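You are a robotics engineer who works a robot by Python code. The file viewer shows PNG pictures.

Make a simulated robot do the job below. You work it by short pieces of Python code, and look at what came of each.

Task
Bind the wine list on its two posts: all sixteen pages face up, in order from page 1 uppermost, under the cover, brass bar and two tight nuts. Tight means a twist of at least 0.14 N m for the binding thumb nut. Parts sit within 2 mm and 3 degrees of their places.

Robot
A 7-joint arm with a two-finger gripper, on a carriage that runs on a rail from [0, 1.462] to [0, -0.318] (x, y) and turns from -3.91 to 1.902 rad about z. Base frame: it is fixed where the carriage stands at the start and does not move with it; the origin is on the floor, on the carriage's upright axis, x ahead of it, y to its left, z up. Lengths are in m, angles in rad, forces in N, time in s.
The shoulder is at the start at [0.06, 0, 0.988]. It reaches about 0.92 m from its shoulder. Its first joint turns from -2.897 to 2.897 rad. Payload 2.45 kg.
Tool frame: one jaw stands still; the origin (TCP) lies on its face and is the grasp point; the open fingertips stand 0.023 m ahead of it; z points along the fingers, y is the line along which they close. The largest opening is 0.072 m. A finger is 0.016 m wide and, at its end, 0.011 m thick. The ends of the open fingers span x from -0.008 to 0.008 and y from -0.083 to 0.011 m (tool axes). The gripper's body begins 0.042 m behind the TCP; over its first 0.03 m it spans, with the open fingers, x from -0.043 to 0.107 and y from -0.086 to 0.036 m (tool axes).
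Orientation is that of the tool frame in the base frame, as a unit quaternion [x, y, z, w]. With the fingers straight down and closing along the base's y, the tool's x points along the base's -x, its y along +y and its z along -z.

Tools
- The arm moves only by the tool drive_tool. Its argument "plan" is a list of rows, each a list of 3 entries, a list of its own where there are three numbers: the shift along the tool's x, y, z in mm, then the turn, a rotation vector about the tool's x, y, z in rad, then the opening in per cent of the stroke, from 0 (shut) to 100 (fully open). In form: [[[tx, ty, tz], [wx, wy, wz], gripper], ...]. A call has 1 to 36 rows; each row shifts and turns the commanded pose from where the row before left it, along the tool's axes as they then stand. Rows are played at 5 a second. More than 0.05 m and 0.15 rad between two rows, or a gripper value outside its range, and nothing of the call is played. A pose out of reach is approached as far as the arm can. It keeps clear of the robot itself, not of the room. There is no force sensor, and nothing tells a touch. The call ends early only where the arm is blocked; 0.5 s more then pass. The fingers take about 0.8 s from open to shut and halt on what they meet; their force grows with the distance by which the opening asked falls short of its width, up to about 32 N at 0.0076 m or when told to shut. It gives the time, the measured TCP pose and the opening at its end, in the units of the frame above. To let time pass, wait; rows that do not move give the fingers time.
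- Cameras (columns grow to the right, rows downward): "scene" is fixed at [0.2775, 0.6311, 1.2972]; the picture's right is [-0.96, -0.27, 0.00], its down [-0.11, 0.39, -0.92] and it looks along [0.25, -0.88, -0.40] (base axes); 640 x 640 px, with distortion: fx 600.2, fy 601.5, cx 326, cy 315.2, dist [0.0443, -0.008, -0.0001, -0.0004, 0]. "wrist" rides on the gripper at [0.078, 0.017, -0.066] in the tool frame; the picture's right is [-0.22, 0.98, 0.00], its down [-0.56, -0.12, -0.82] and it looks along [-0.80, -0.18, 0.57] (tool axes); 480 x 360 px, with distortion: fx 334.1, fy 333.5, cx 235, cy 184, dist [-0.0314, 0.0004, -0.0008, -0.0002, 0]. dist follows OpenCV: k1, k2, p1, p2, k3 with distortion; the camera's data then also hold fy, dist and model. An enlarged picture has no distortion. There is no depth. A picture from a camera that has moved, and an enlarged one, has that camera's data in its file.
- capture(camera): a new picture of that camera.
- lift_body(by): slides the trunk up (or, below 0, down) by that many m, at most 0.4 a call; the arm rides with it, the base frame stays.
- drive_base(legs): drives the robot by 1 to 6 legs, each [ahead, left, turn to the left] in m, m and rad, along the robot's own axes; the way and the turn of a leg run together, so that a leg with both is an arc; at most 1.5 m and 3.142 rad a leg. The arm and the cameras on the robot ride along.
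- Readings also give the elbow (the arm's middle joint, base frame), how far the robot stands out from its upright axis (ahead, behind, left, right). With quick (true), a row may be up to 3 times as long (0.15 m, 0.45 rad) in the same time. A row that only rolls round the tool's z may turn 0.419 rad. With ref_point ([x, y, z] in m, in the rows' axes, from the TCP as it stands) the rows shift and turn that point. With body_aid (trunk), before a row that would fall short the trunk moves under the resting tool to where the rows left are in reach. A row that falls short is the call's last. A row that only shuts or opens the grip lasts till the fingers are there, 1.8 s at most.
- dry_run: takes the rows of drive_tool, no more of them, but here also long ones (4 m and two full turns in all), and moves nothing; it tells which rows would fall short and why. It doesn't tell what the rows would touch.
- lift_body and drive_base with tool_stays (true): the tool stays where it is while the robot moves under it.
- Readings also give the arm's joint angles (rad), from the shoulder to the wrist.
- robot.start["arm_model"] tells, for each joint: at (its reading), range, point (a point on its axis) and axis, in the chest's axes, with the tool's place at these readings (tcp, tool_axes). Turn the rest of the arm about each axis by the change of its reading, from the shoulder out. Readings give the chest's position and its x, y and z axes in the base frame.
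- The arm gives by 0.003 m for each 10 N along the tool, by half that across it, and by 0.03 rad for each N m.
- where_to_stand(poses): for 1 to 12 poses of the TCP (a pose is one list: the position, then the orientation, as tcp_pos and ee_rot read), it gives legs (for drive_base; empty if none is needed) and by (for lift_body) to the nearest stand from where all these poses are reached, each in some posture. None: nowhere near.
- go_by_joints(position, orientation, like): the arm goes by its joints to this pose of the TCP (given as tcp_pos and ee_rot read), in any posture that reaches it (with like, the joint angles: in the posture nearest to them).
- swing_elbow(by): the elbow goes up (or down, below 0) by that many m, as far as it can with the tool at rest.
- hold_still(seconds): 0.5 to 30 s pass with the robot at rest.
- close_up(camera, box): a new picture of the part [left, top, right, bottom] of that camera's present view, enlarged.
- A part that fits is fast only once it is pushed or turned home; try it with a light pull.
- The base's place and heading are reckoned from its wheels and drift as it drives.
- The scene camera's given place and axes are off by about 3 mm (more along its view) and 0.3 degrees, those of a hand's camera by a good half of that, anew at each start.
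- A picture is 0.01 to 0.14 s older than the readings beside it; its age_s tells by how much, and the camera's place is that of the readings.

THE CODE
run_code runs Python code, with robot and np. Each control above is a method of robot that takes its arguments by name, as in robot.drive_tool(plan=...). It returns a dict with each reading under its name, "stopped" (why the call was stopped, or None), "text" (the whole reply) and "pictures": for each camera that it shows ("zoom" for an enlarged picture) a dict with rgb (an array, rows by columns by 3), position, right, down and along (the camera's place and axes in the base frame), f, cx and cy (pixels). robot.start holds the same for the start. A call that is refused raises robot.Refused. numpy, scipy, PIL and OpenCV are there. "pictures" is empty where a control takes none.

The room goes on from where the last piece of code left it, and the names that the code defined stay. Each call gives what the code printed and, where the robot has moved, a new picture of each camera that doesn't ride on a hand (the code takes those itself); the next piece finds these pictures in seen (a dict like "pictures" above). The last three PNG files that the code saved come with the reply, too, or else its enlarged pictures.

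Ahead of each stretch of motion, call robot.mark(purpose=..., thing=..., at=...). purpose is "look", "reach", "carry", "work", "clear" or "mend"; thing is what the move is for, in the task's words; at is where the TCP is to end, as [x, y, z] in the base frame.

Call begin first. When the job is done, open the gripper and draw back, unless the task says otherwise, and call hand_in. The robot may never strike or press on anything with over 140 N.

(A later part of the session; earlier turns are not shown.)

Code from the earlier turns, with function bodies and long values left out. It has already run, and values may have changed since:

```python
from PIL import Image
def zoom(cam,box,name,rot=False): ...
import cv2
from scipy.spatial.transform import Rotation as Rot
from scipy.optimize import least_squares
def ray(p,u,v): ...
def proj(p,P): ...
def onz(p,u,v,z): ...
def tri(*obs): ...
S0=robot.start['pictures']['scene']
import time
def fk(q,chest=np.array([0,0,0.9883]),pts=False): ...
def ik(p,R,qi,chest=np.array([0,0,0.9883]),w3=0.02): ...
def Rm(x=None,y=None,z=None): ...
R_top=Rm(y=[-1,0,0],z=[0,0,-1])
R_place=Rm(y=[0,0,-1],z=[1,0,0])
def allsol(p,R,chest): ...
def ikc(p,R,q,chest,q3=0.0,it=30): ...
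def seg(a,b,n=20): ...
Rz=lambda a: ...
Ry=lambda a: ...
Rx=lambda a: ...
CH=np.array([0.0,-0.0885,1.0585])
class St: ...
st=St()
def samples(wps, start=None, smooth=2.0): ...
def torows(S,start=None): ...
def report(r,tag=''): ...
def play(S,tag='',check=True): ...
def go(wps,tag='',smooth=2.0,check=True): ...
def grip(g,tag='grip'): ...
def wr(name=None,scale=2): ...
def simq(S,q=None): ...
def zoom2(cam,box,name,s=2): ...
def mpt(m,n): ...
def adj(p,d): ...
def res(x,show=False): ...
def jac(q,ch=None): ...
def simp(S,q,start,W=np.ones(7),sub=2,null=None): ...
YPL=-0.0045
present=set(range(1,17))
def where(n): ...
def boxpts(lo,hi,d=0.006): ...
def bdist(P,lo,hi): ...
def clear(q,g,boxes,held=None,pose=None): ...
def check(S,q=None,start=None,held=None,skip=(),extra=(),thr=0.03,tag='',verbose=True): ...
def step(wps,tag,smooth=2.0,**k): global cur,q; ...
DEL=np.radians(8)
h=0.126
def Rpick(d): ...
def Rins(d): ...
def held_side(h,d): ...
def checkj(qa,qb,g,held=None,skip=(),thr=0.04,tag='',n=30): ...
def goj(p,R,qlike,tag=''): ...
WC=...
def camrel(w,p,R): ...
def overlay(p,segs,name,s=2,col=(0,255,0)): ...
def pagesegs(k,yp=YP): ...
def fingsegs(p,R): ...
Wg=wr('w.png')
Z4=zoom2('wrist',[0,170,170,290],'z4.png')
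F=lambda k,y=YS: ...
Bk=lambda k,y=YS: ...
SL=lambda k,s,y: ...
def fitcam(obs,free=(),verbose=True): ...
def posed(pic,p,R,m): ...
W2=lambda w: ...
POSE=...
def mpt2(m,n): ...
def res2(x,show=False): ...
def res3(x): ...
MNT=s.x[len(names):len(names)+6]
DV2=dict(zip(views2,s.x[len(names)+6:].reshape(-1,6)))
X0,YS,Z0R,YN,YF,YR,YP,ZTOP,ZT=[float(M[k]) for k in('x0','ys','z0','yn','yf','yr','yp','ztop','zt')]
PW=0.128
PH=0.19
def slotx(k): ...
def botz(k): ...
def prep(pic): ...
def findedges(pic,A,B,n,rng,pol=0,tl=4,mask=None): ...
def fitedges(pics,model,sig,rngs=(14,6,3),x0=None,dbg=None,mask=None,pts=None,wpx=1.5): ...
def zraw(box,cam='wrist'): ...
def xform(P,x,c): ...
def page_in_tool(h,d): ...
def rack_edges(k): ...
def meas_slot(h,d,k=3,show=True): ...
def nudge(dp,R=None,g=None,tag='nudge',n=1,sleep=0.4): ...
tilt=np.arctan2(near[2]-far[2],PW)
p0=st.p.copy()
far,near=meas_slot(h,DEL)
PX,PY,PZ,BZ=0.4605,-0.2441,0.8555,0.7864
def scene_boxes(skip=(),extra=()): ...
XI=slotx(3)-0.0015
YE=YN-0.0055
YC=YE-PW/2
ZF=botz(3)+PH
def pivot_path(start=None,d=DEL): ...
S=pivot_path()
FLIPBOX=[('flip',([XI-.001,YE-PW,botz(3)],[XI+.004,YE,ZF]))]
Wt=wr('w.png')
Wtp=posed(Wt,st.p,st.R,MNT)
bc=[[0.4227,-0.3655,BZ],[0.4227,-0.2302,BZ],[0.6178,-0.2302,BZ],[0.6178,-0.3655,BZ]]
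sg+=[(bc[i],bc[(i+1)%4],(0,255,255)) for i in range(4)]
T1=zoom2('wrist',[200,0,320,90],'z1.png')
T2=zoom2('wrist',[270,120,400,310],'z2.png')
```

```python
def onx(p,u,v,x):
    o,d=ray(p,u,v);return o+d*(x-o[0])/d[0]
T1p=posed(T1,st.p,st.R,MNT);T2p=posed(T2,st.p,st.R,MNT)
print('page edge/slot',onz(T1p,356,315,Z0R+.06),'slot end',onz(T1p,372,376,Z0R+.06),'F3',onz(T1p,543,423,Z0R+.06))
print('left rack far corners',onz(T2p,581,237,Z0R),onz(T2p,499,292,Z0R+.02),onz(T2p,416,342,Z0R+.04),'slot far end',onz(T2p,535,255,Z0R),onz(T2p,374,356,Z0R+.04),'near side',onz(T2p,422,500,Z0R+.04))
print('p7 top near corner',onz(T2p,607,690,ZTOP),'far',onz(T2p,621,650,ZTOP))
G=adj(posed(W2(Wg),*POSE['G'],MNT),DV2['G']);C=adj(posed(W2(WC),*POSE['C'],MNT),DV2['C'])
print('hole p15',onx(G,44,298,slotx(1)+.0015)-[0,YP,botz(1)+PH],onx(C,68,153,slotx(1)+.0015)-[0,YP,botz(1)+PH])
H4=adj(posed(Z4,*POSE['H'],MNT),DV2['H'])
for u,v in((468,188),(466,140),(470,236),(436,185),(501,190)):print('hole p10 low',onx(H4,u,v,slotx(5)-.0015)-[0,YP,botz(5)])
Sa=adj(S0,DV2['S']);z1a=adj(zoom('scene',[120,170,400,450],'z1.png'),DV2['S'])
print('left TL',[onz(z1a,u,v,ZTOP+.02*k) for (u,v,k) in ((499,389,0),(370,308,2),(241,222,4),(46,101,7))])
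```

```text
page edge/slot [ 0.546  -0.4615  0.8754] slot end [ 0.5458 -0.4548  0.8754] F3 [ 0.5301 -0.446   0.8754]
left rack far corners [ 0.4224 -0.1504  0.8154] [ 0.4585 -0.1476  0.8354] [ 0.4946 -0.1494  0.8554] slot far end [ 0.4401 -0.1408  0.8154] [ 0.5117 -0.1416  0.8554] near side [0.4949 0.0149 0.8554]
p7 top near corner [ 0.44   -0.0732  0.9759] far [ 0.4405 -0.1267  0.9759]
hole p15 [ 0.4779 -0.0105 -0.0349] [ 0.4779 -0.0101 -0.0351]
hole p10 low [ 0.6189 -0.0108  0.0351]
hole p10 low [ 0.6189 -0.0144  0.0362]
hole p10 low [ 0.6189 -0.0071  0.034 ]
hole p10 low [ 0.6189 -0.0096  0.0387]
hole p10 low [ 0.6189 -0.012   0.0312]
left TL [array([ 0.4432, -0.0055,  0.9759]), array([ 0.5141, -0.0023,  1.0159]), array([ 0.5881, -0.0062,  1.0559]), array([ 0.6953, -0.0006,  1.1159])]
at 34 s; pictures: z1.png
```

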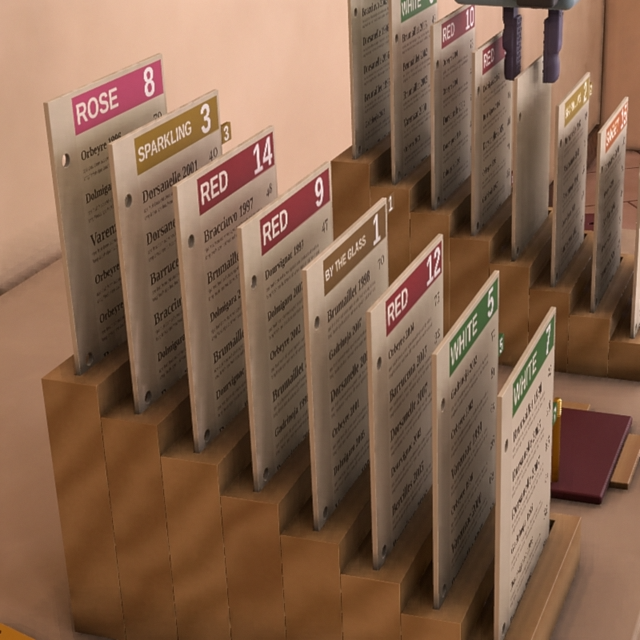

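```python
YPL=0.005
S=samples([([XI,YC,ZF+.004],R_top,26,.006)],smooth=1.0)
play(S+[(S[-1][0],S[-1][1],0)],'topgrip');time.sleep(.3)
Wt2=wr('w.png');T3=zoom2('wrist',[200,0,320,90],'z1.png');POSE['T']=(st.p.copy(),st.R.copy())
HELD_TOP=boxpts([-.064,-.003,0.004],[.079,0,.194],.005)
PP=np.array([PX-0.035-0.004,PY-0.0541,PZ+0.012])
def carry_path(start=None,v=(0.47,-0.33,1.03),rx=-0.0):
    return samples([([XI,YC,ZF+.045],R_top,0,.018),([XI,YC+.06,ZF+.06],R_top),([XI-.005,-0.335,1.10],R_top),(v,Rx(rx)@Ry(-.785)@R_top),([PP[0],PP[1],0.91],R_place),(PP,R_place,0,.02)],start=start)
for v,rx in (((0.47,-0.33,1.03),0),((0.49,-0.33,1.02),0),((0.49,-0.33,1.02),-.15),((0.50,-0.32,1.02),-.3),((0.50,-0.32,1.02),.2)):
    S=carry_path(v=v,rx=rx);qq=check(S,skip=(16,'rackR3'),held=HELD_TOP,thr=.015,tag=str((v,rx)))
    Q=simp(S,st.last['joint angles'],(st.p,st.R));print('   smin',min(np.linalg.svd(jac(q)[2])[1][-1] for q in Q).round(3),fk(qq,CH,True)[2][3],robot.dry_run(plan=torows(S))['text'])
```

```text
topgrip t 35.6 tcp [0.5481, -0.5253, 1.0391] err mm [ 1.2  0.8 -0.8] mrad [-3. -3.  0.] w 0.0028 q [0.902, 0.897, 0.384, 1.033, -0.75, 1.497, -2.562] elb [ 0.28 -0.34  1.29] chz 1.0593 
((0.47, -0.33, 1.03), 0) 22 rows q [ 1.69  1.57  0.82  2.43 -0.66 -1.14 -2.25] lim j4 0.04 |j6|min 0.07 vmax 0.27 {'body': (11, 'p10', 0), 'held': (12, 'post0', 21)}
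   smin 0.094 [ 0.0391 -0.4949  1.0335] every row is in reach
((0.49, -0.33, 1.02), 0) 22 rows q [ 1.64  1.52  0.77  2.43 -0.65 -1.22 -2.17] lim j4 0.05 |j6|min 0.09 vmax 0.27 {'body': (11, 'p10', 0), 'held': (12, 'post0', 21)}
   smin 0.094 [ 0.0574 -0.4961  1.0521] every row is in reach
((0.49, -0.33, 1.02), -0.15) 22 rows q [ 1.49  1.39  0.61  2.43 -0.59 -1.48 -1.94] lim j4 0.05 |j6|min 0.07 vmax 0.28 {'body': (11, 'p10', 0), 'held': (12, 'post0', 21)}
   smin 0.094 [ 0.1166 -0.49    1.1011] every row is in reach
((0.5, -0.32, 1.02), -0.3) 23 rows q [ 1.19  1.24  0.32  2.43 -0.38 -1.91 -1.54] lim j4 0.04 |j6|min 0.11 vmax 0.32 {'body': (11, 'p10', 0), 'held': (12, 'rackR5', 12)}
   smin 0.091 [ 0.2194 -0.451   1.1552] every row is in reach
((0.5, -0.32, 1.02), 0.2) 22 rows q [ 1.76  1.64  0.88  2.43 -0.66 -1.02 -2.38] lim j4 0.06 |j6|min 0.03 vmax 0.26 {'body': (11, 'p10', 0), 'held': (12, 'post0', 21)}
   smin 0.094 [ 0.014  -0.49    1.0044] every row is in reach
at 36 s; pictures: scene, w.png, z1.png
```

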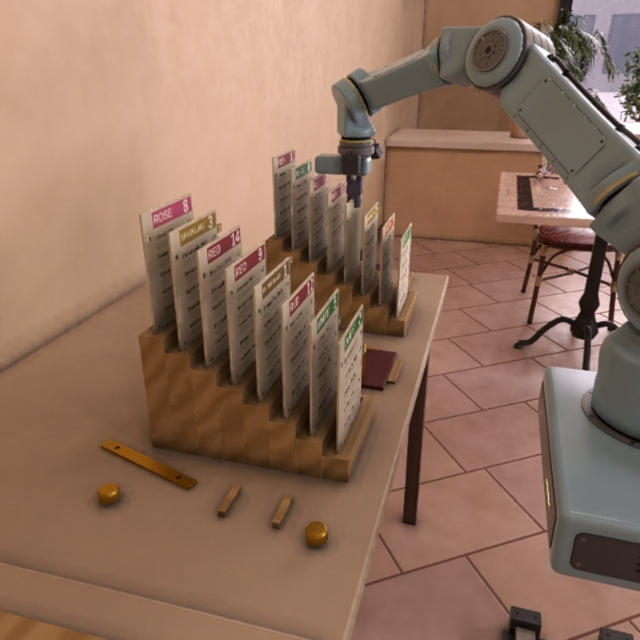

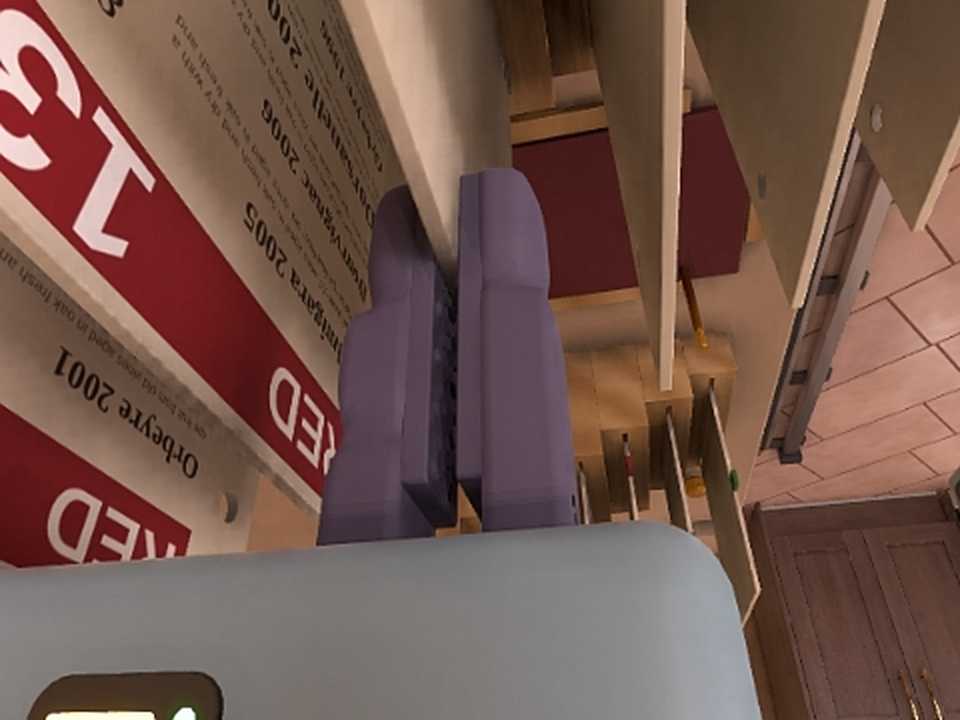

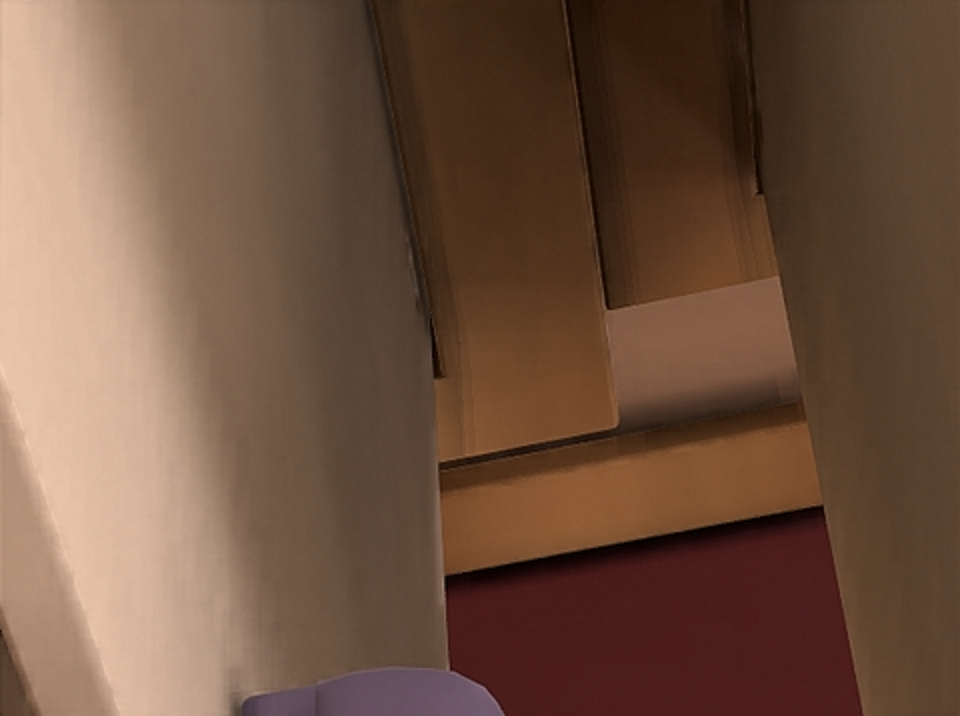

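```python
def carry_path(start=None,PP=PP):
    return samples([([XI,YC,ZF+.045],R_top,0,.018),([XI,YC+.06,ZF+.06],R_top),([XI-.005,-0.335,1.10],R_top),((0.50,-0.33,1.02),Rx(-.12)@Ry(-.785)@R_top),([PP[0]+.02,PP[1]-.01,0.915],R_place),([PP[0],PP[1],PP[2]+.012],R_place,0,.03),(PP,R_place,0,.012)],start=start)
S=carry_path();check(S,skip=(16,'rackR3'),held=HELD_TOP,thr=.015)
robot.mark(purpose='carry',thing='page 16',at=[PP[0],PP[1],0.825])
play(S,'overposts');time.sleep(.4);present.discard(16)
Wp=wr('w.png');P1=zoom2('wrist',[190,0,330,105],'z1.png');P2=zoom('scene',[330,310,410,390],'z2.png');POSE['P']=(st.p.copy(),st.R.copy())
```

```text
23 rows q [ 1.51  1.41  0.64  2.43 -0.6  -1.44 -1.97] lim j4 0.09 |j6|min 0.07 vmax 0.27 {'body': (11, 'p10', 0), 'held': (12, 'post0', 22)}
overposts t 40.5 tcp [0.4223, -0.2974, 0.8679] err mm [0.8 0.8 0.4] mrad [-0.  6.  2.] w 0.0028 q [1.477, 1.381, 0.606, 2.428, -0.586, -1.484, -1.927] elb [ 0.12 -0.49  1.1 ] chz 1.0588
at 41 s; pictures: scene, w.png, z1.png, z2.png
```

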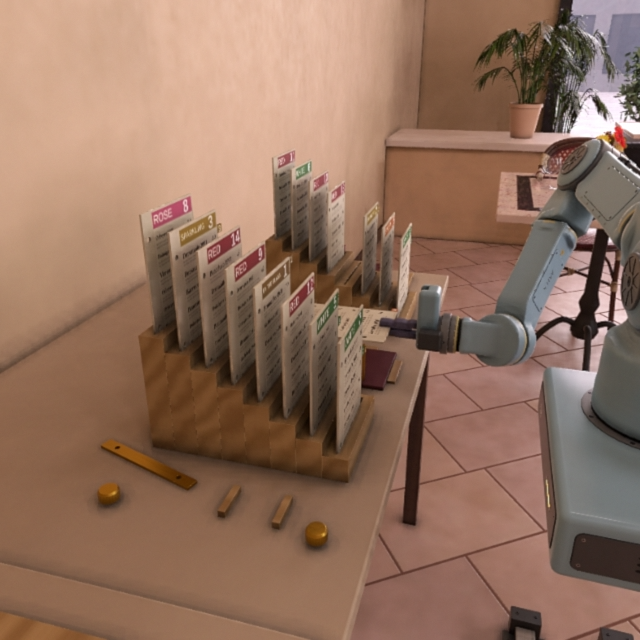

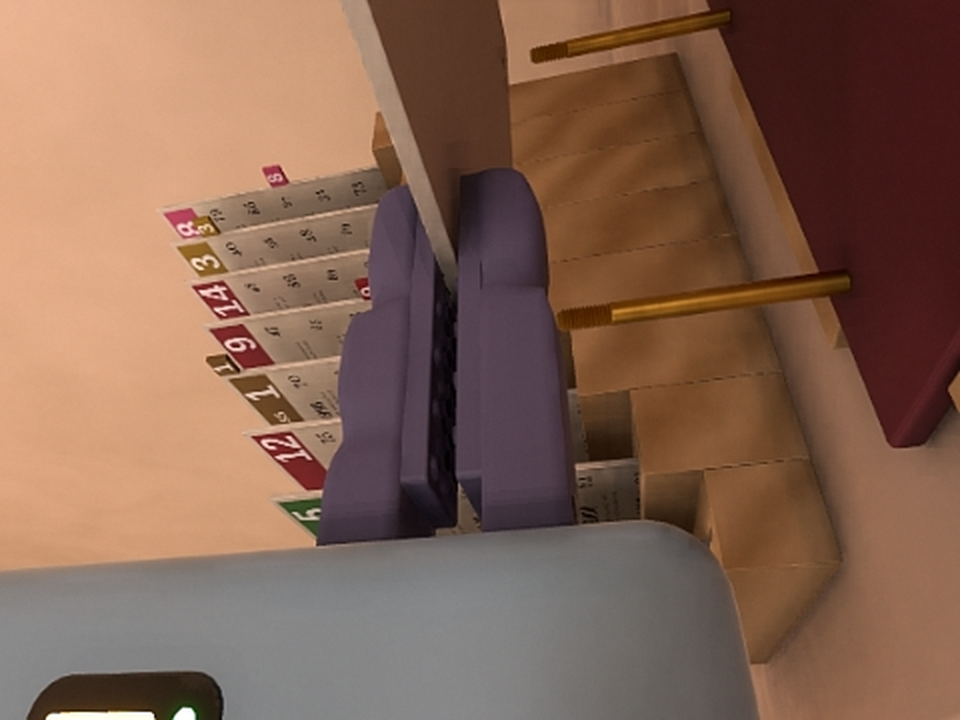

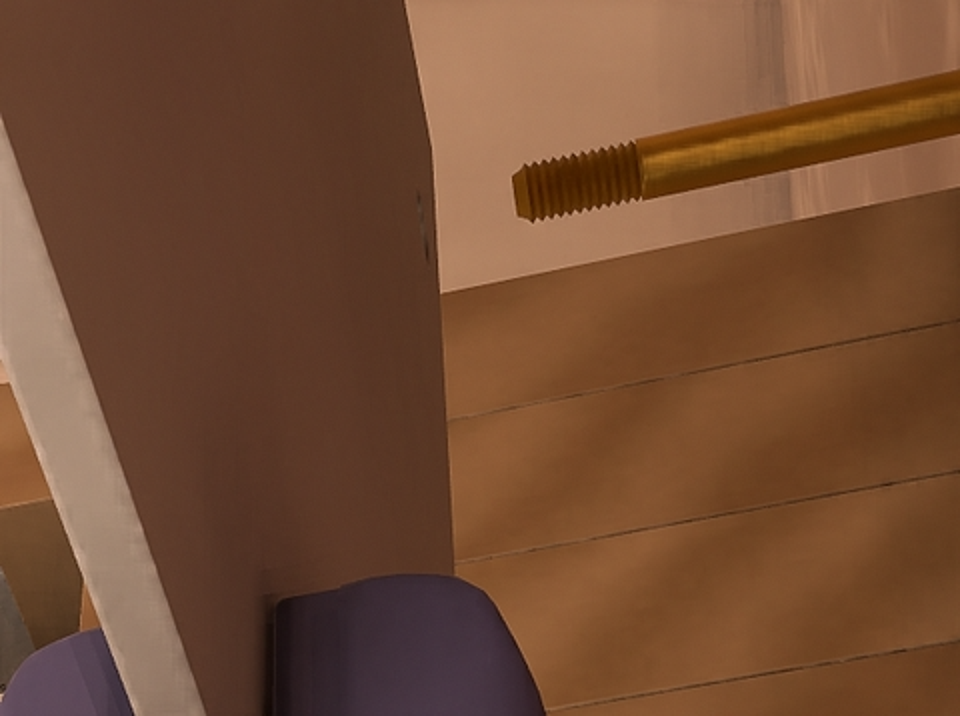

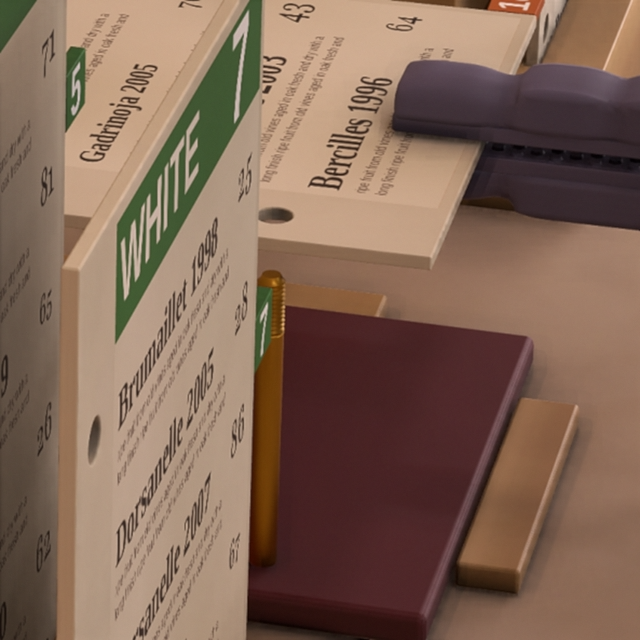

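```python
HO=0.0105
def post_edges(pos,zlo):
    E=[]
    for i in range(2):
        c=np.array([PX+.12*i,PY,0]);d=c-pos;d[2]=0;d/=np.linalg.norm(d);nn=np.array([-d[1],d[0],0])
        for sgn in(1,-1):E.append((c+sgn*.003*nn+[0,0,zlo],c+sgn*.003*nn+[0,0,PZ-.0135],10,0))
        E.append((c+.0012*nn+[0,0,PZ],c-.0012*nn+[0,0,PZ],3,0))
    return E
def circ(c,r,n=12,a0=0,a1=2*np.pi):
    a=np.linspace(a0,a1,n+1);P=np.array(c)+r*np.c_[np.cos(a),np.sin(a),0*a];m=(a[1:]+a[:-1])/2
    out=[]
    for t in m:
        p=np.array(c)+r*np.array([np.cos(t),np.sin(t),0]);tt=np.array([-np.sin(t),np.cos(t),0])*1e-4
        out.append((p-tt,p+tt,1,0))
    return out
def save_dbg(dbg,raws,name='dbg.png',w=720):
    ims=[dbg.get(id(z['rgb']),cv2.resize(z['rgb'],None,fx=2,fy=2)) for z in raws];ims=[cv2.resize(i,(w,int(w*358/480)),interpolation=cv2.INTER_AREA) for i in ims]
    while len(ims)%2:ims.append(ims[0]*0)
    Image.fromarray(np.vstack([np.hstack(ims[i:i+2]) for i in range(0,len(ims),2)])).save(name)
rawW=[zraw([225,0,345,90]),zraw([265,110,425,230]),zraw([150,0,290,140])]
rawS=zraw([345,322,398,375],'scene')
dbg={}
pw=[posed(z,st.p,st.R,MNT) for z in rawW];E0=post_edges(pw[0]['position'],BZ+.012)
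xr,ir,sr=fitedges(pw[:2],lambda x:[(xform(e[0],x,st.p),xform(e[1],x,st.p),e[2],e[3]) for e in E0],[.0015,.0015,.0015,.003,.003,.003],dbg=dbg,rngs=(10,5,3))
print((xr*1000).round(2),ir,(sr*1000).round(2))
save_dbg(dbg,rawW)
Image.fromarray(rawS['rgb']).resize((1280,1280),Image.BICUBIC).save('z2.png')
P3=zoom2('wrist',[215,0,295,60],'z1.png')
```

```text
[-0.34  0.5   0.74  0.19 -2.26 -1.78] {3: (9, -0.7, 0.1), 4: (9, 0.6, 0.1), 5: (3, 0.3, 0.0), 0: (8, -1.0, 0.1), 1: (10, 1.2, 0.1), 2: (3, -0.1, 0.1)} [0.38 0.68 0.24 2.58 1.5  2.55]
at 41 s; pictures: dbg.png, z2.png, z1.png
```

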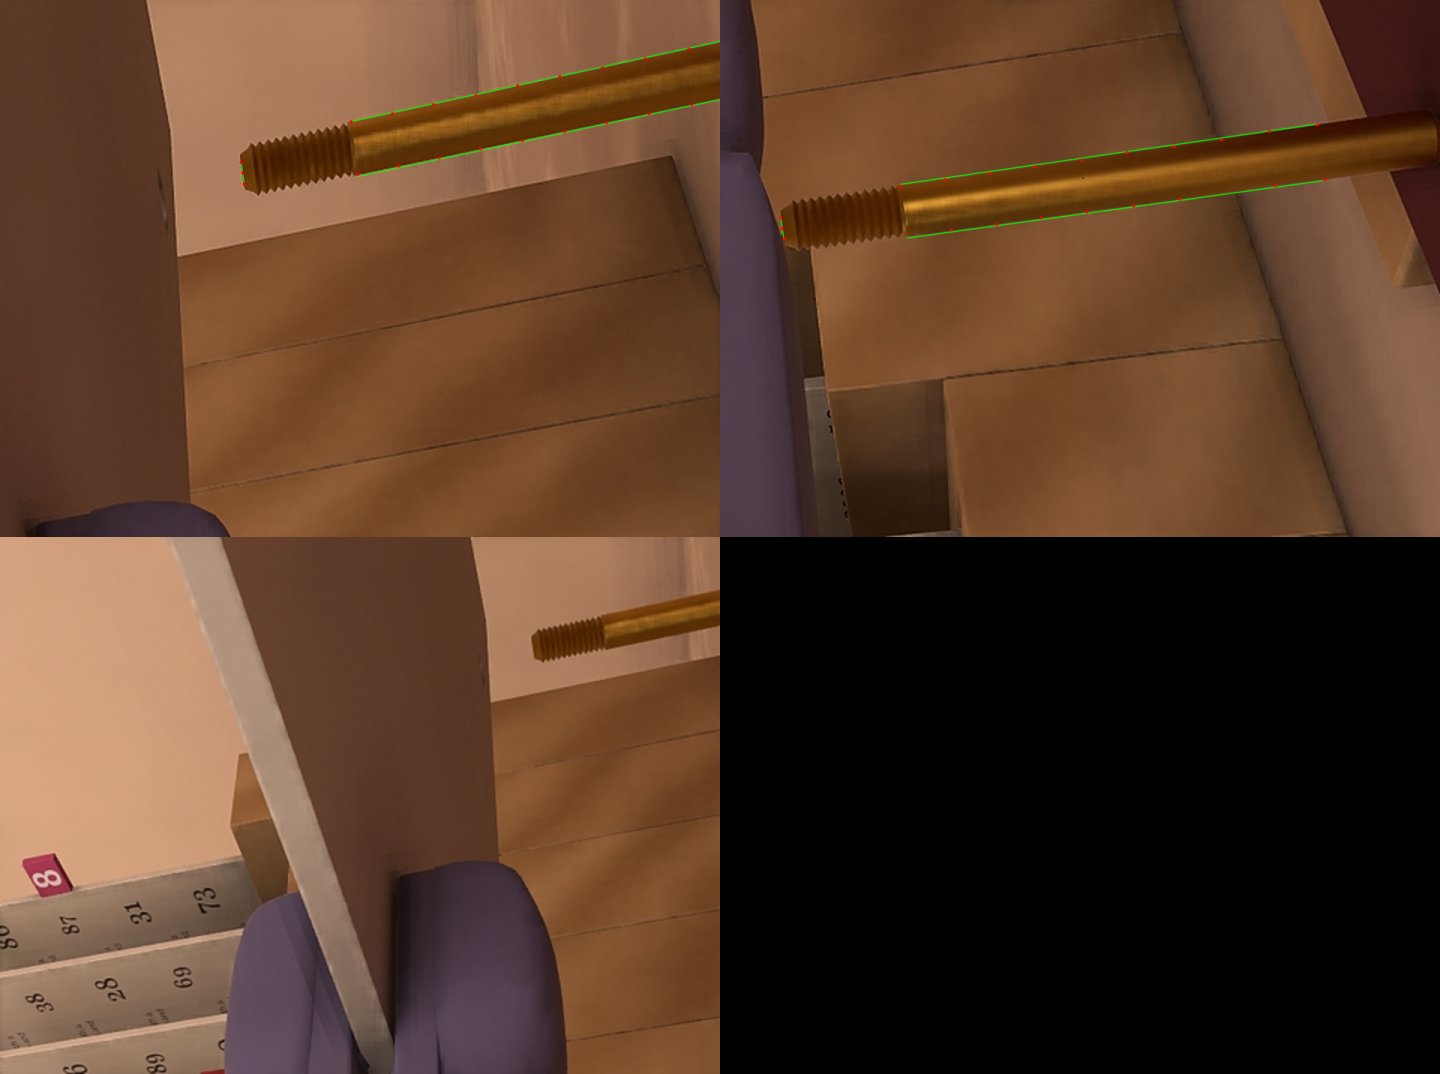

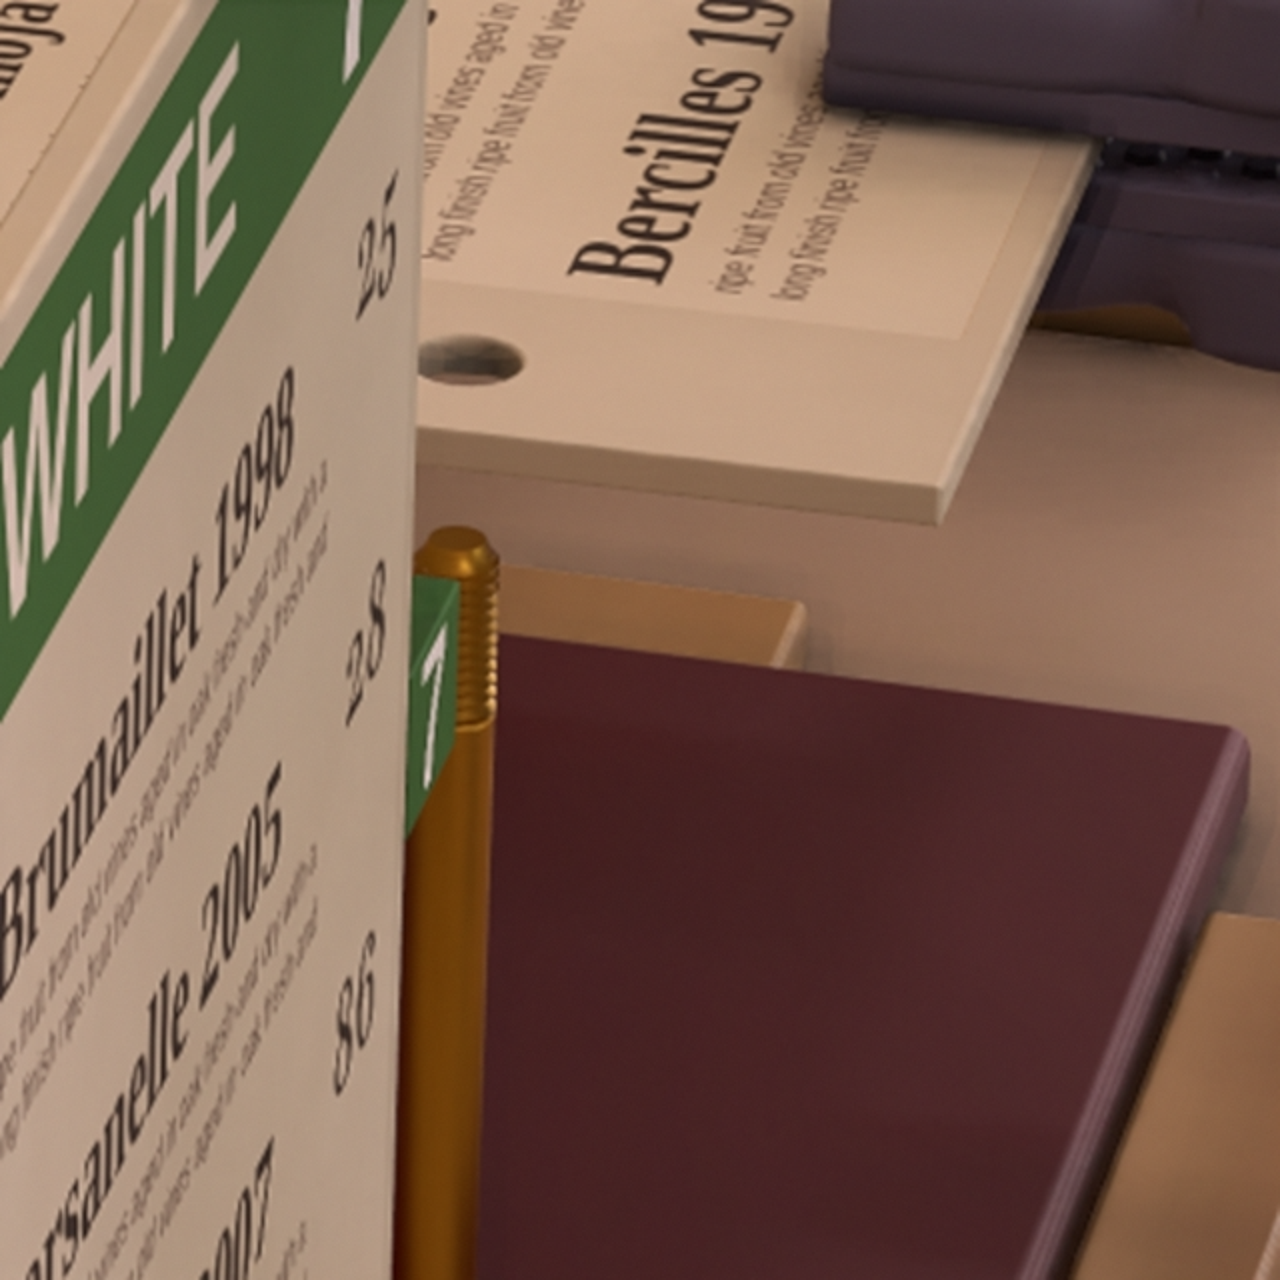

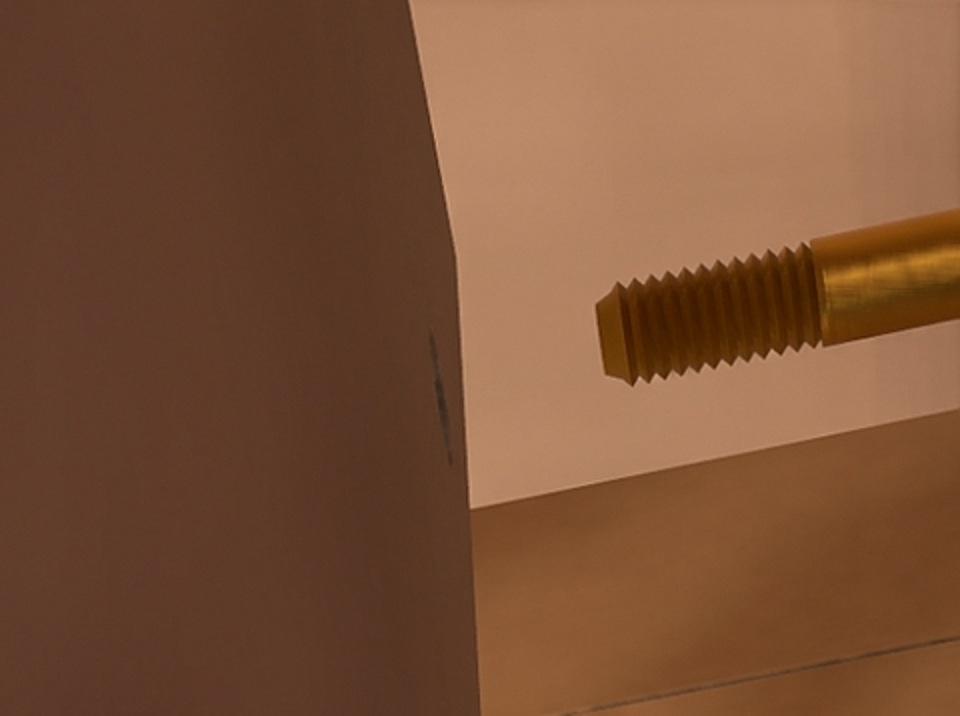

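```python
Sx=adj(rawS,DV2['S']);tipuv=np.array([(458-.5)/2,(538-.5)/2])
o_,d_=ray(Sx,*tipuv);tip=np.array([PX,PY,PZ]);SSH=tip-(o_+d_*((tip-o_)@d_));print('scene shift',SSH*1000)
def spose(z):
    q=adj(z,DV2['S']);q['position']=q['position']+SSH;return q
def meas_posts(show=True,th=0.003,zlo=None,x0=None,hole_uv=None,PWx=PW,usehole=True):
    rawW=[zraw([225,0,345,90]),zraw([265,110,425,230]),zraw([150,0,290,140])];rawS=zraw([345,322,398,375],'scene')
    dbg={} if show else None
    pw=[posed(z,st.p,st.R,MNT) for z in rawW];E0=post_edges(pw[0]['position'],(st.stack+.012) if zlo is None else zlo)
    if st.p[2]<PZ+.0105:E0.pop(2)
    xr,ir,sr=fitedges(pw[:2],lambda x:[(xform(e[0],x,st.p),xform(e[1],x,st.p),e[2],e[3]) for e in E0],[.001,.001,.001,.002,.003,.003],dbg=dbg,rngs=(10,5,3))
    Rr=Rot.from_rotvec(xr[3:]).as_matrix();pt=(-xr[:3])@Rr+st.p;Rt=Rr.T@st.R    # true tool pose in the posts' frame
    pw=[posed(z,pt,Rt,MNT) for z in rawW];ps=spose(rawS)
    # page points (a: from foot, b: from hole edge, c: above back face) -> tool
    def PG(x): return lambda a,b,c:xform(np.array([-0.0646+b,-c,0.004+a]),x,np.zeros(3))@Rt.T+pt
    def mw(x):
        g=PG(x);return [(g(.186,0,0),g(.085,0,0),24,0),(g(.19,.002,0),g(.19,.025,0),16,0),(g(0,.075,0),g(0,.115,0),14,0),(g(0,.078,th),g(0,.115,th),14,0)]
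    def ms(x):
        g=PG(x);E=[(g(.002,0,th),g(.034,0,th),10,0),(g(0,.003,0),g(0,.04,0),12,0)]
        for t in np.linspace(0,2*np.pi,16,endpoint=False):
            if np.cos(t)>0.7:continue
            r=.0039;c=np.array([.035+r*np.cos(t),HO+r*np.sin(t)]);tt=np.array([-np.sin(t),np.cos(t)])*1e-4
            E.append((g(*(c-tt),th),g(*(c+tt),th),1,0))
        return E
    x=np.zeros(6) if x0 is None else x0.copy();sig=np.array([.0015,.0004,.0015,.01,.008,.01])
    groups=[([pw[0],pw[2]],mw),([ps],ms)]
    for rg in (7,4,3):
        meas=[]
        for ig,(pics,mod) in enumerate(groups):
            for pic in pics:
                for ie,e in enumerate(mod(x)):
                    L=findedges(pic,e[0],e[1],e[2],rg*(1.2 if ig==0 else 1.7),e[3],tl=4 if e[2]>1 else 1)
                    if L:meas.append((ig,pic,ie,np.array([l[0] for l in L]),np.array([l[1] for l in L]),np.array([l[2] for l in L])))
        def rs(x,raw=False):
            E=[g[1](x) for g in groups];o=[]
            for ig,pic,ie,t,u,nn in meas:
                X=E[ig][ie][0][None]*(1-t[:,None])+E[ig][ie][1][None]*t[:,None];o.append(((proj(pic,X)-u)*nn).sum(1)/(0.6 if ig==0 else 1.5))
            if raw:return o
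            o=np.concatenate(o);k=(3/rg)**2;o=np.sign(o)*np.sqrt(np.log1p(o*o*k)/k)
            ex=[] if hole_uv is None else (proj(posed(hole_uv[0],pt,Rt,MNT),PG(x)(.155,HO,0))[0]-hole_uv[1])/1.0
            return np.r_[o,x/sig,ex]
        so=least_squares(rs,x,x_scale=sig);x=so.x
    g=PG(x);hn=g(.035,HO,0)-[PX,PY,PZ];hf=g(.155,HO,0)-[PX+.12,PY,PZ];side=g(.035,PW,0)[2]-g(.035,HO,0)[2]
    if show:
        print('cam',(xr*1000).round(1),ir);info={}
        for m,o in zip(meas,rs(x,True)):info.setdefault((m[0],min(m[2],2) if m[0] else m[2]),[]).extend(o)
        print('page',(x*1000).round(1),{k:(len(v),round(float(np.median(v)),1),round(float(np.std(v)),1)) for k,v in info.items()})
        for ig,(pics,mod) in enumerate(groups):
            for pic in pics:
                im=dbg.setdefault(id(pic['rgb']),cv2.resize(pic['rgb'],None,fx=2,fy=2,interpolation=cv2.INTER_CUBIC).copy())
                for e in mod(x):
                    U=proj(pic,np.array([e[0],e[1]]))*2+.5;cv2.polylines(im,[np.round(U*16).astype(np.int32)],False,(0,255,0),1,cv2.LINE_AA,4)
                for m in meas:
                    if m[1] is pic:
                        for u in m[4]:cv2.circle(im,tuple(np.round(u*2+.5).astype(int)),2,(255,0,0),-1)
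                if ig==0:
                    for sg_ in(-1,1):cv2.circle(im,tuple(np.round(proj(pic,g(.155-sg_*.0039*.507,HO-sg_*.0039*.862,0))[0]*2+.5).astype(int)),3,(0,255,255),1)
        dbg[id(rawS['rgb'])]=dbg[id(rawS['rgb'])][:955];save_dbg(dbg,rawW+[rawS])
    print('near hole mm',(hn*1000).round(2),'far hole',(hf*1000).round(2),'side dz %.1f'%(side*1000))
    st.xpage=x
    return hn,hf,side
hn,hf,side=meas_posts()
_=meas_posts(show=False,hole_uv=(P3,np.array([441,397])))
```

```text
scene shift [-0.0997 -0.134   0.2262]
cam [-0.4  0.4  0.7  0.2 -2.3 -1.5] {3: (9, -0.7, 0.1), 4: (9, 0.6, 0.1), 5: (3, 0.3, 0.0), 0: (8, -1.0, 0.1), 1: (10, 1.2, 0.1), 2: (3, -0.1, 0.0)}
page [-0.   0.7  0.1 -1.1 -8.9 -0.7] {(0, 0): (36, 0.0, 0.1), (0, 1): (19, 0.1, 0.1), (0, 2): (12, 0.5, 0.2), (0, 3): (12, -2.1, 0.6), (1, 0): (10, 0.3, 0.1), (1, 1): (12, -0.1, 0.4), (1, 2): (11, -0.3, 0.6)}
near hole mm [-0.07 -0.01 10.38] far hole [-0.08  1.23  9.98] side dz 0.1
near hole mm [-0.08  0.04 10.4 ] far hole [-0.09  1.32  9.98] side dz 0.1
at 41 s; pictures: dbg.png
```

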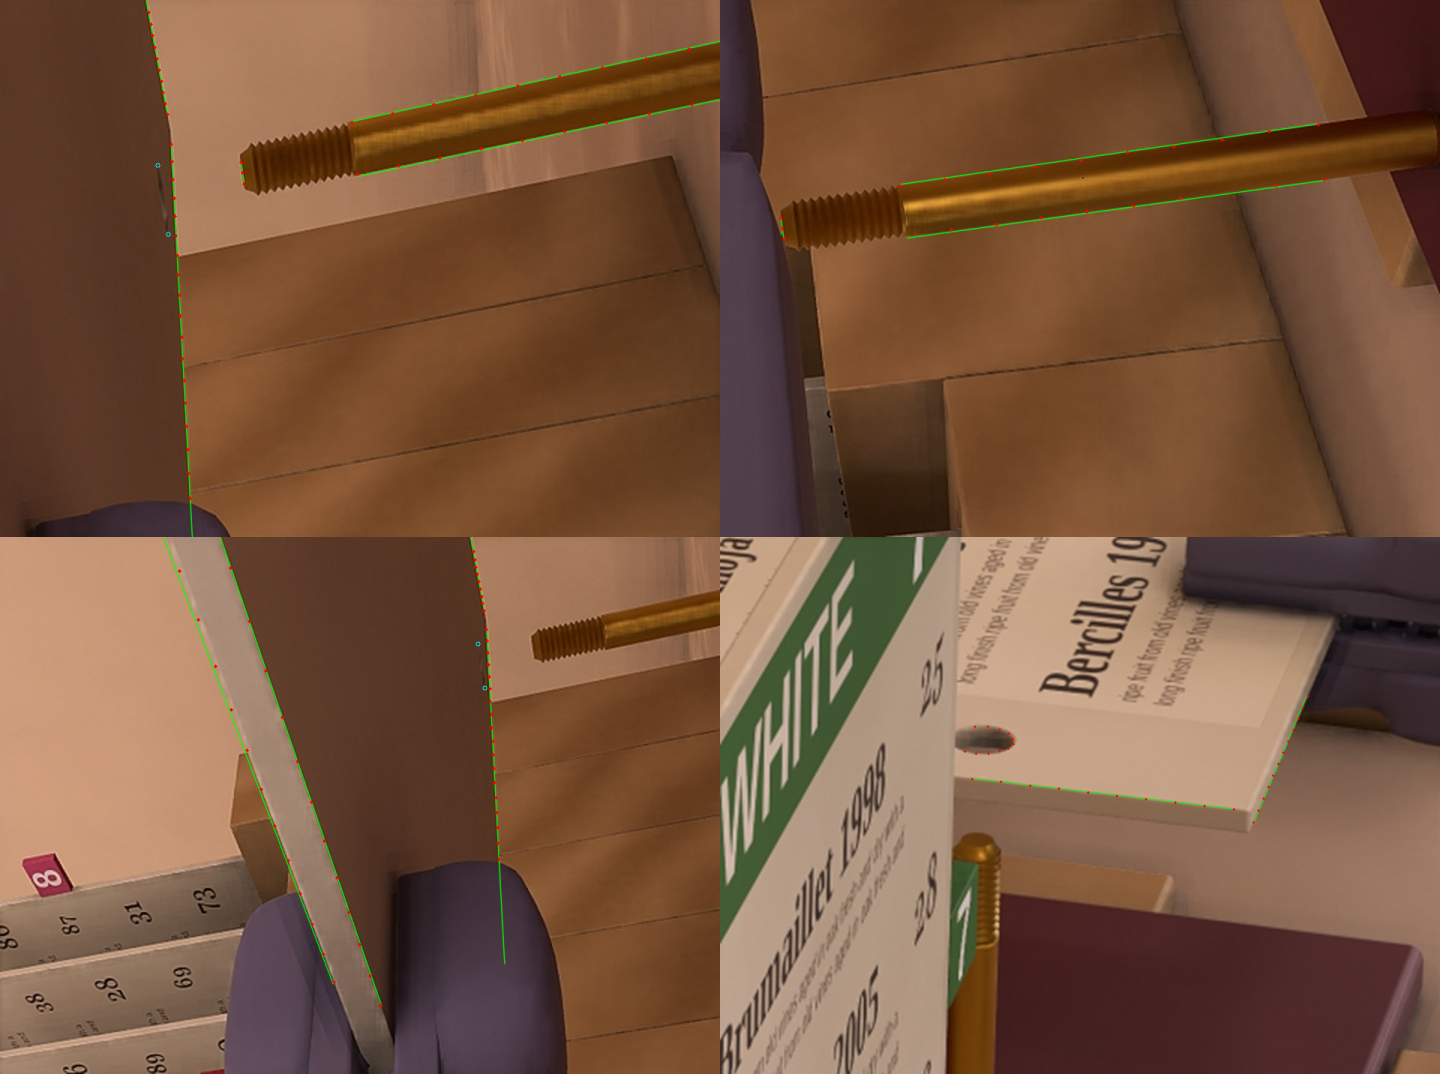

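```python
def aligned(hn,hf,side,dz):
    """commanded pose that centres both holes; dz = wanted height of the page's back over the tips"""
    yaw=-(hf[1]-hn[1])/.12;pitch=(hf[2]-hn[2])/.12;roll=side/(PW-HO)
    Rc=Rot.from_rotvec([roll,pitch,yaw]).as_matrix();c=np.array([PX+.06,PY,PZ])+(hn+hf)/2
    return Rc@(st.p-c)+np.array([PX+.06,PY,PZ+dz]),Rc@st.R
p1,R1=aligned(hn,hf,side,0.002)
play(samples([(p1,R1,0,.004)],smooth=1.0),'tips');time.sleep(.4)
hn,hf,side=meas_posts(x0=st.xpage)
```

```text
tips t 41.5 tcp [0.4207, -0.2987, 0.858] err mm [-0.3 -0.9 -0.9] mrad [ 0. -2.  5.] w 0.0028 q [1.477, 1.408, 0.597, 2.416, -0.593, -1.499, -1.932] elb [ 0.12 -0.49  1.09] chz 1.0588 
cam [-0.5  0.2  0.   0.1  0.2 -2. ] {2: (10, -0.8, 0.0), 3: (10, 0.6, 0.1), 4: (3, -0.0, 0.1), 0: (8, -0.6, 0.1), 1: (8, 1.3, 0.1)}
page [-0.   0.8 -0.4 -0.8 -8.   0.3] {(0, 0): (36, 0.0, 0.2), (0, 1): (19, 0.0, 0.1), (0, 2): (12, 0.4, 0.1), (0, 3): (12, -2.5, 0.3), (1, 0): (10, 0.2, 0.0), (1, 1): (10, -0.0, 0.3), (1, 2): (10, -0.1, 0.5)}
near hole mm [-0.38  0.21  2.74] far hole [-0.39  0.17  3.07] side dz -0.1
at 42 s; pictures: scene, dbg.png
```

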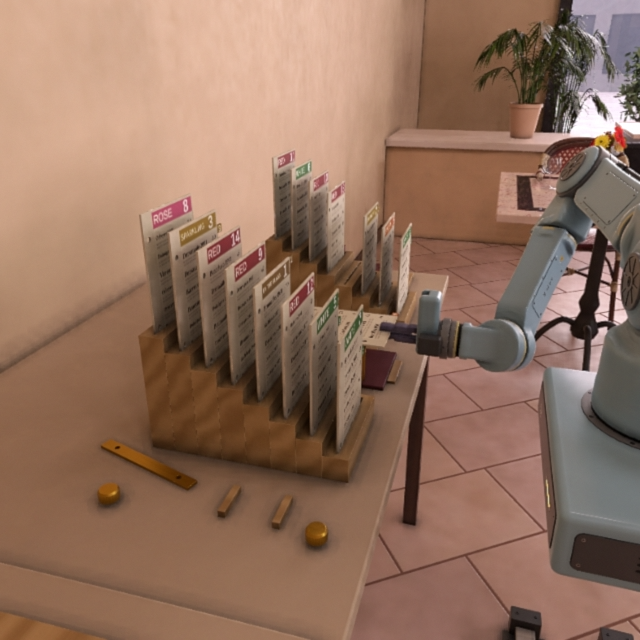

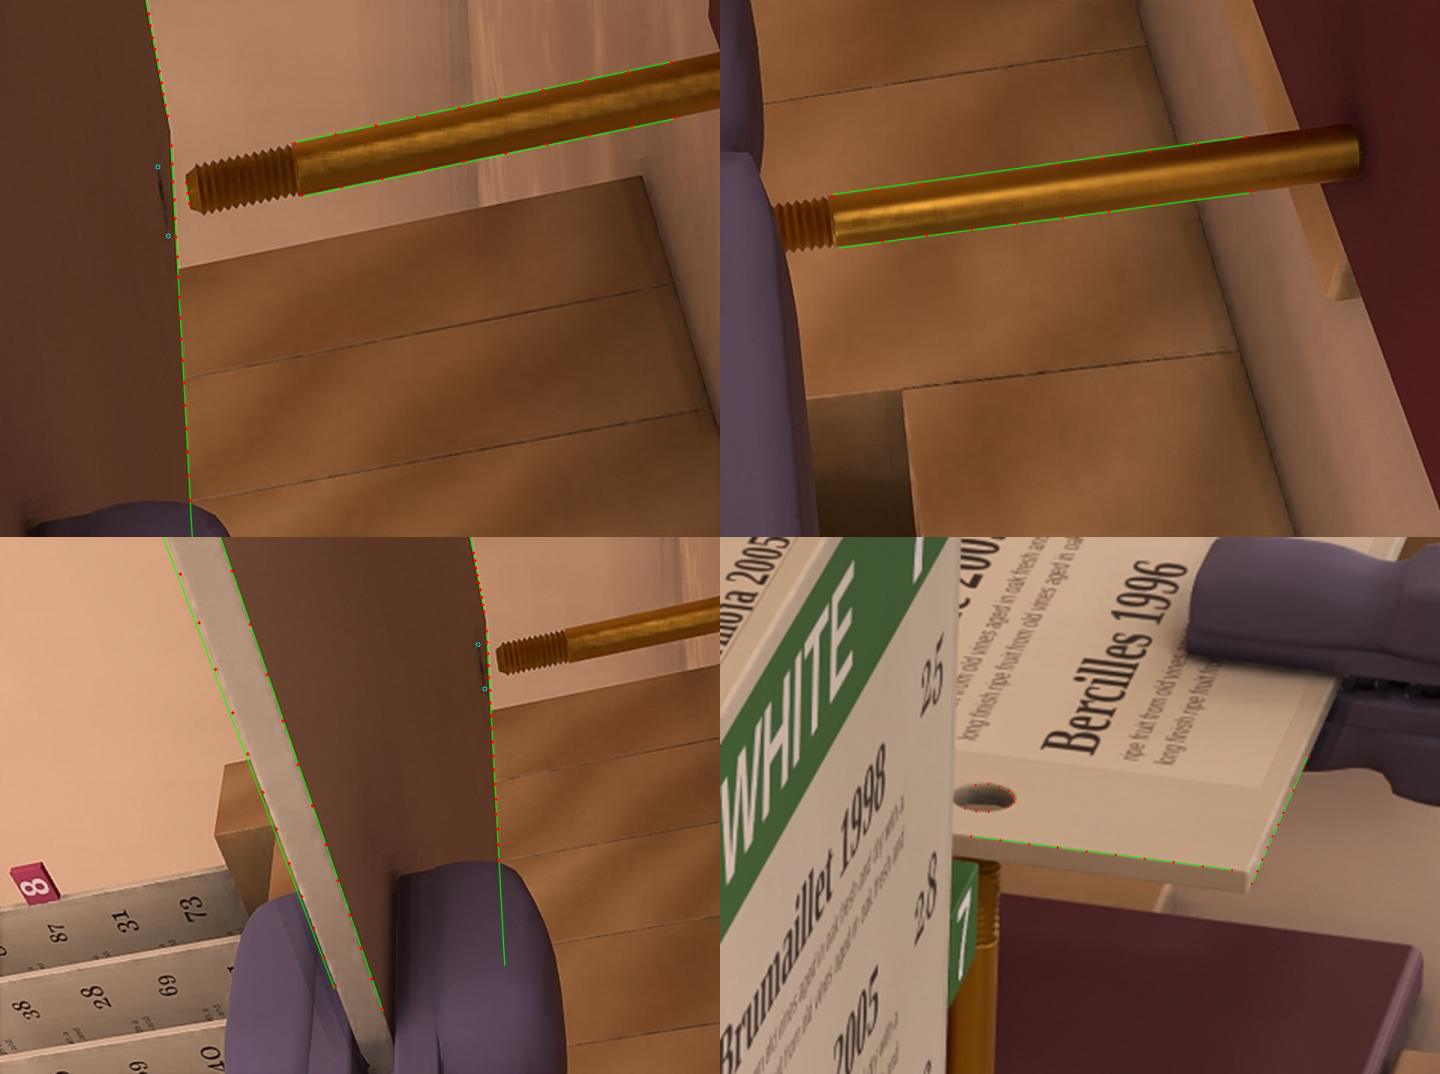

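```python
nudge([0.0004,-0.0002,-0.009],n=3)
hn,hf,side=meas_posts(x0=st.xpage)
```

```text
nudge t 42.4 tcp [0.422, -0.2976, 0.8494] err mm [ 0.6  0.4 -0.5] mrad [4. 0. 3.] w 0.0028 q [1.48, 1.44, 0.59, 2.393, -0.613, -1.489, -1.944] elb [ 0.12 -0.49  1.08] chz 1.0607 
cam [-0.1  0.2  0.   0.1  0.1 -1.9] {2: (10, -0.7, 0.1), 3: (10, 0.5, 0.1), 0: (9, -0.7, 0.1), 1: (9, 1.5, 0.3)}
page [-2.6  0.9 -1.  -0.9  4.2  3.8] {(0, 0): (32, -0.1, 0.7), (0, 1): (20, -0.1, 0.1), (0, 2): (13, 0.2, 0.9), (0, 3): (9, -3.2, 0.2), (1, 0): (9, 0.3, 0.2), (1, 1): (9, -0.1, 0.6), (1, 2): (7, -0.6, 1.0)}
near hole mm [-0.27  2.19 -6.16] far hole [-0.28  0.67 -5.85] side dz -0.5
at 42 s; pictures: scene, dbg.png
```

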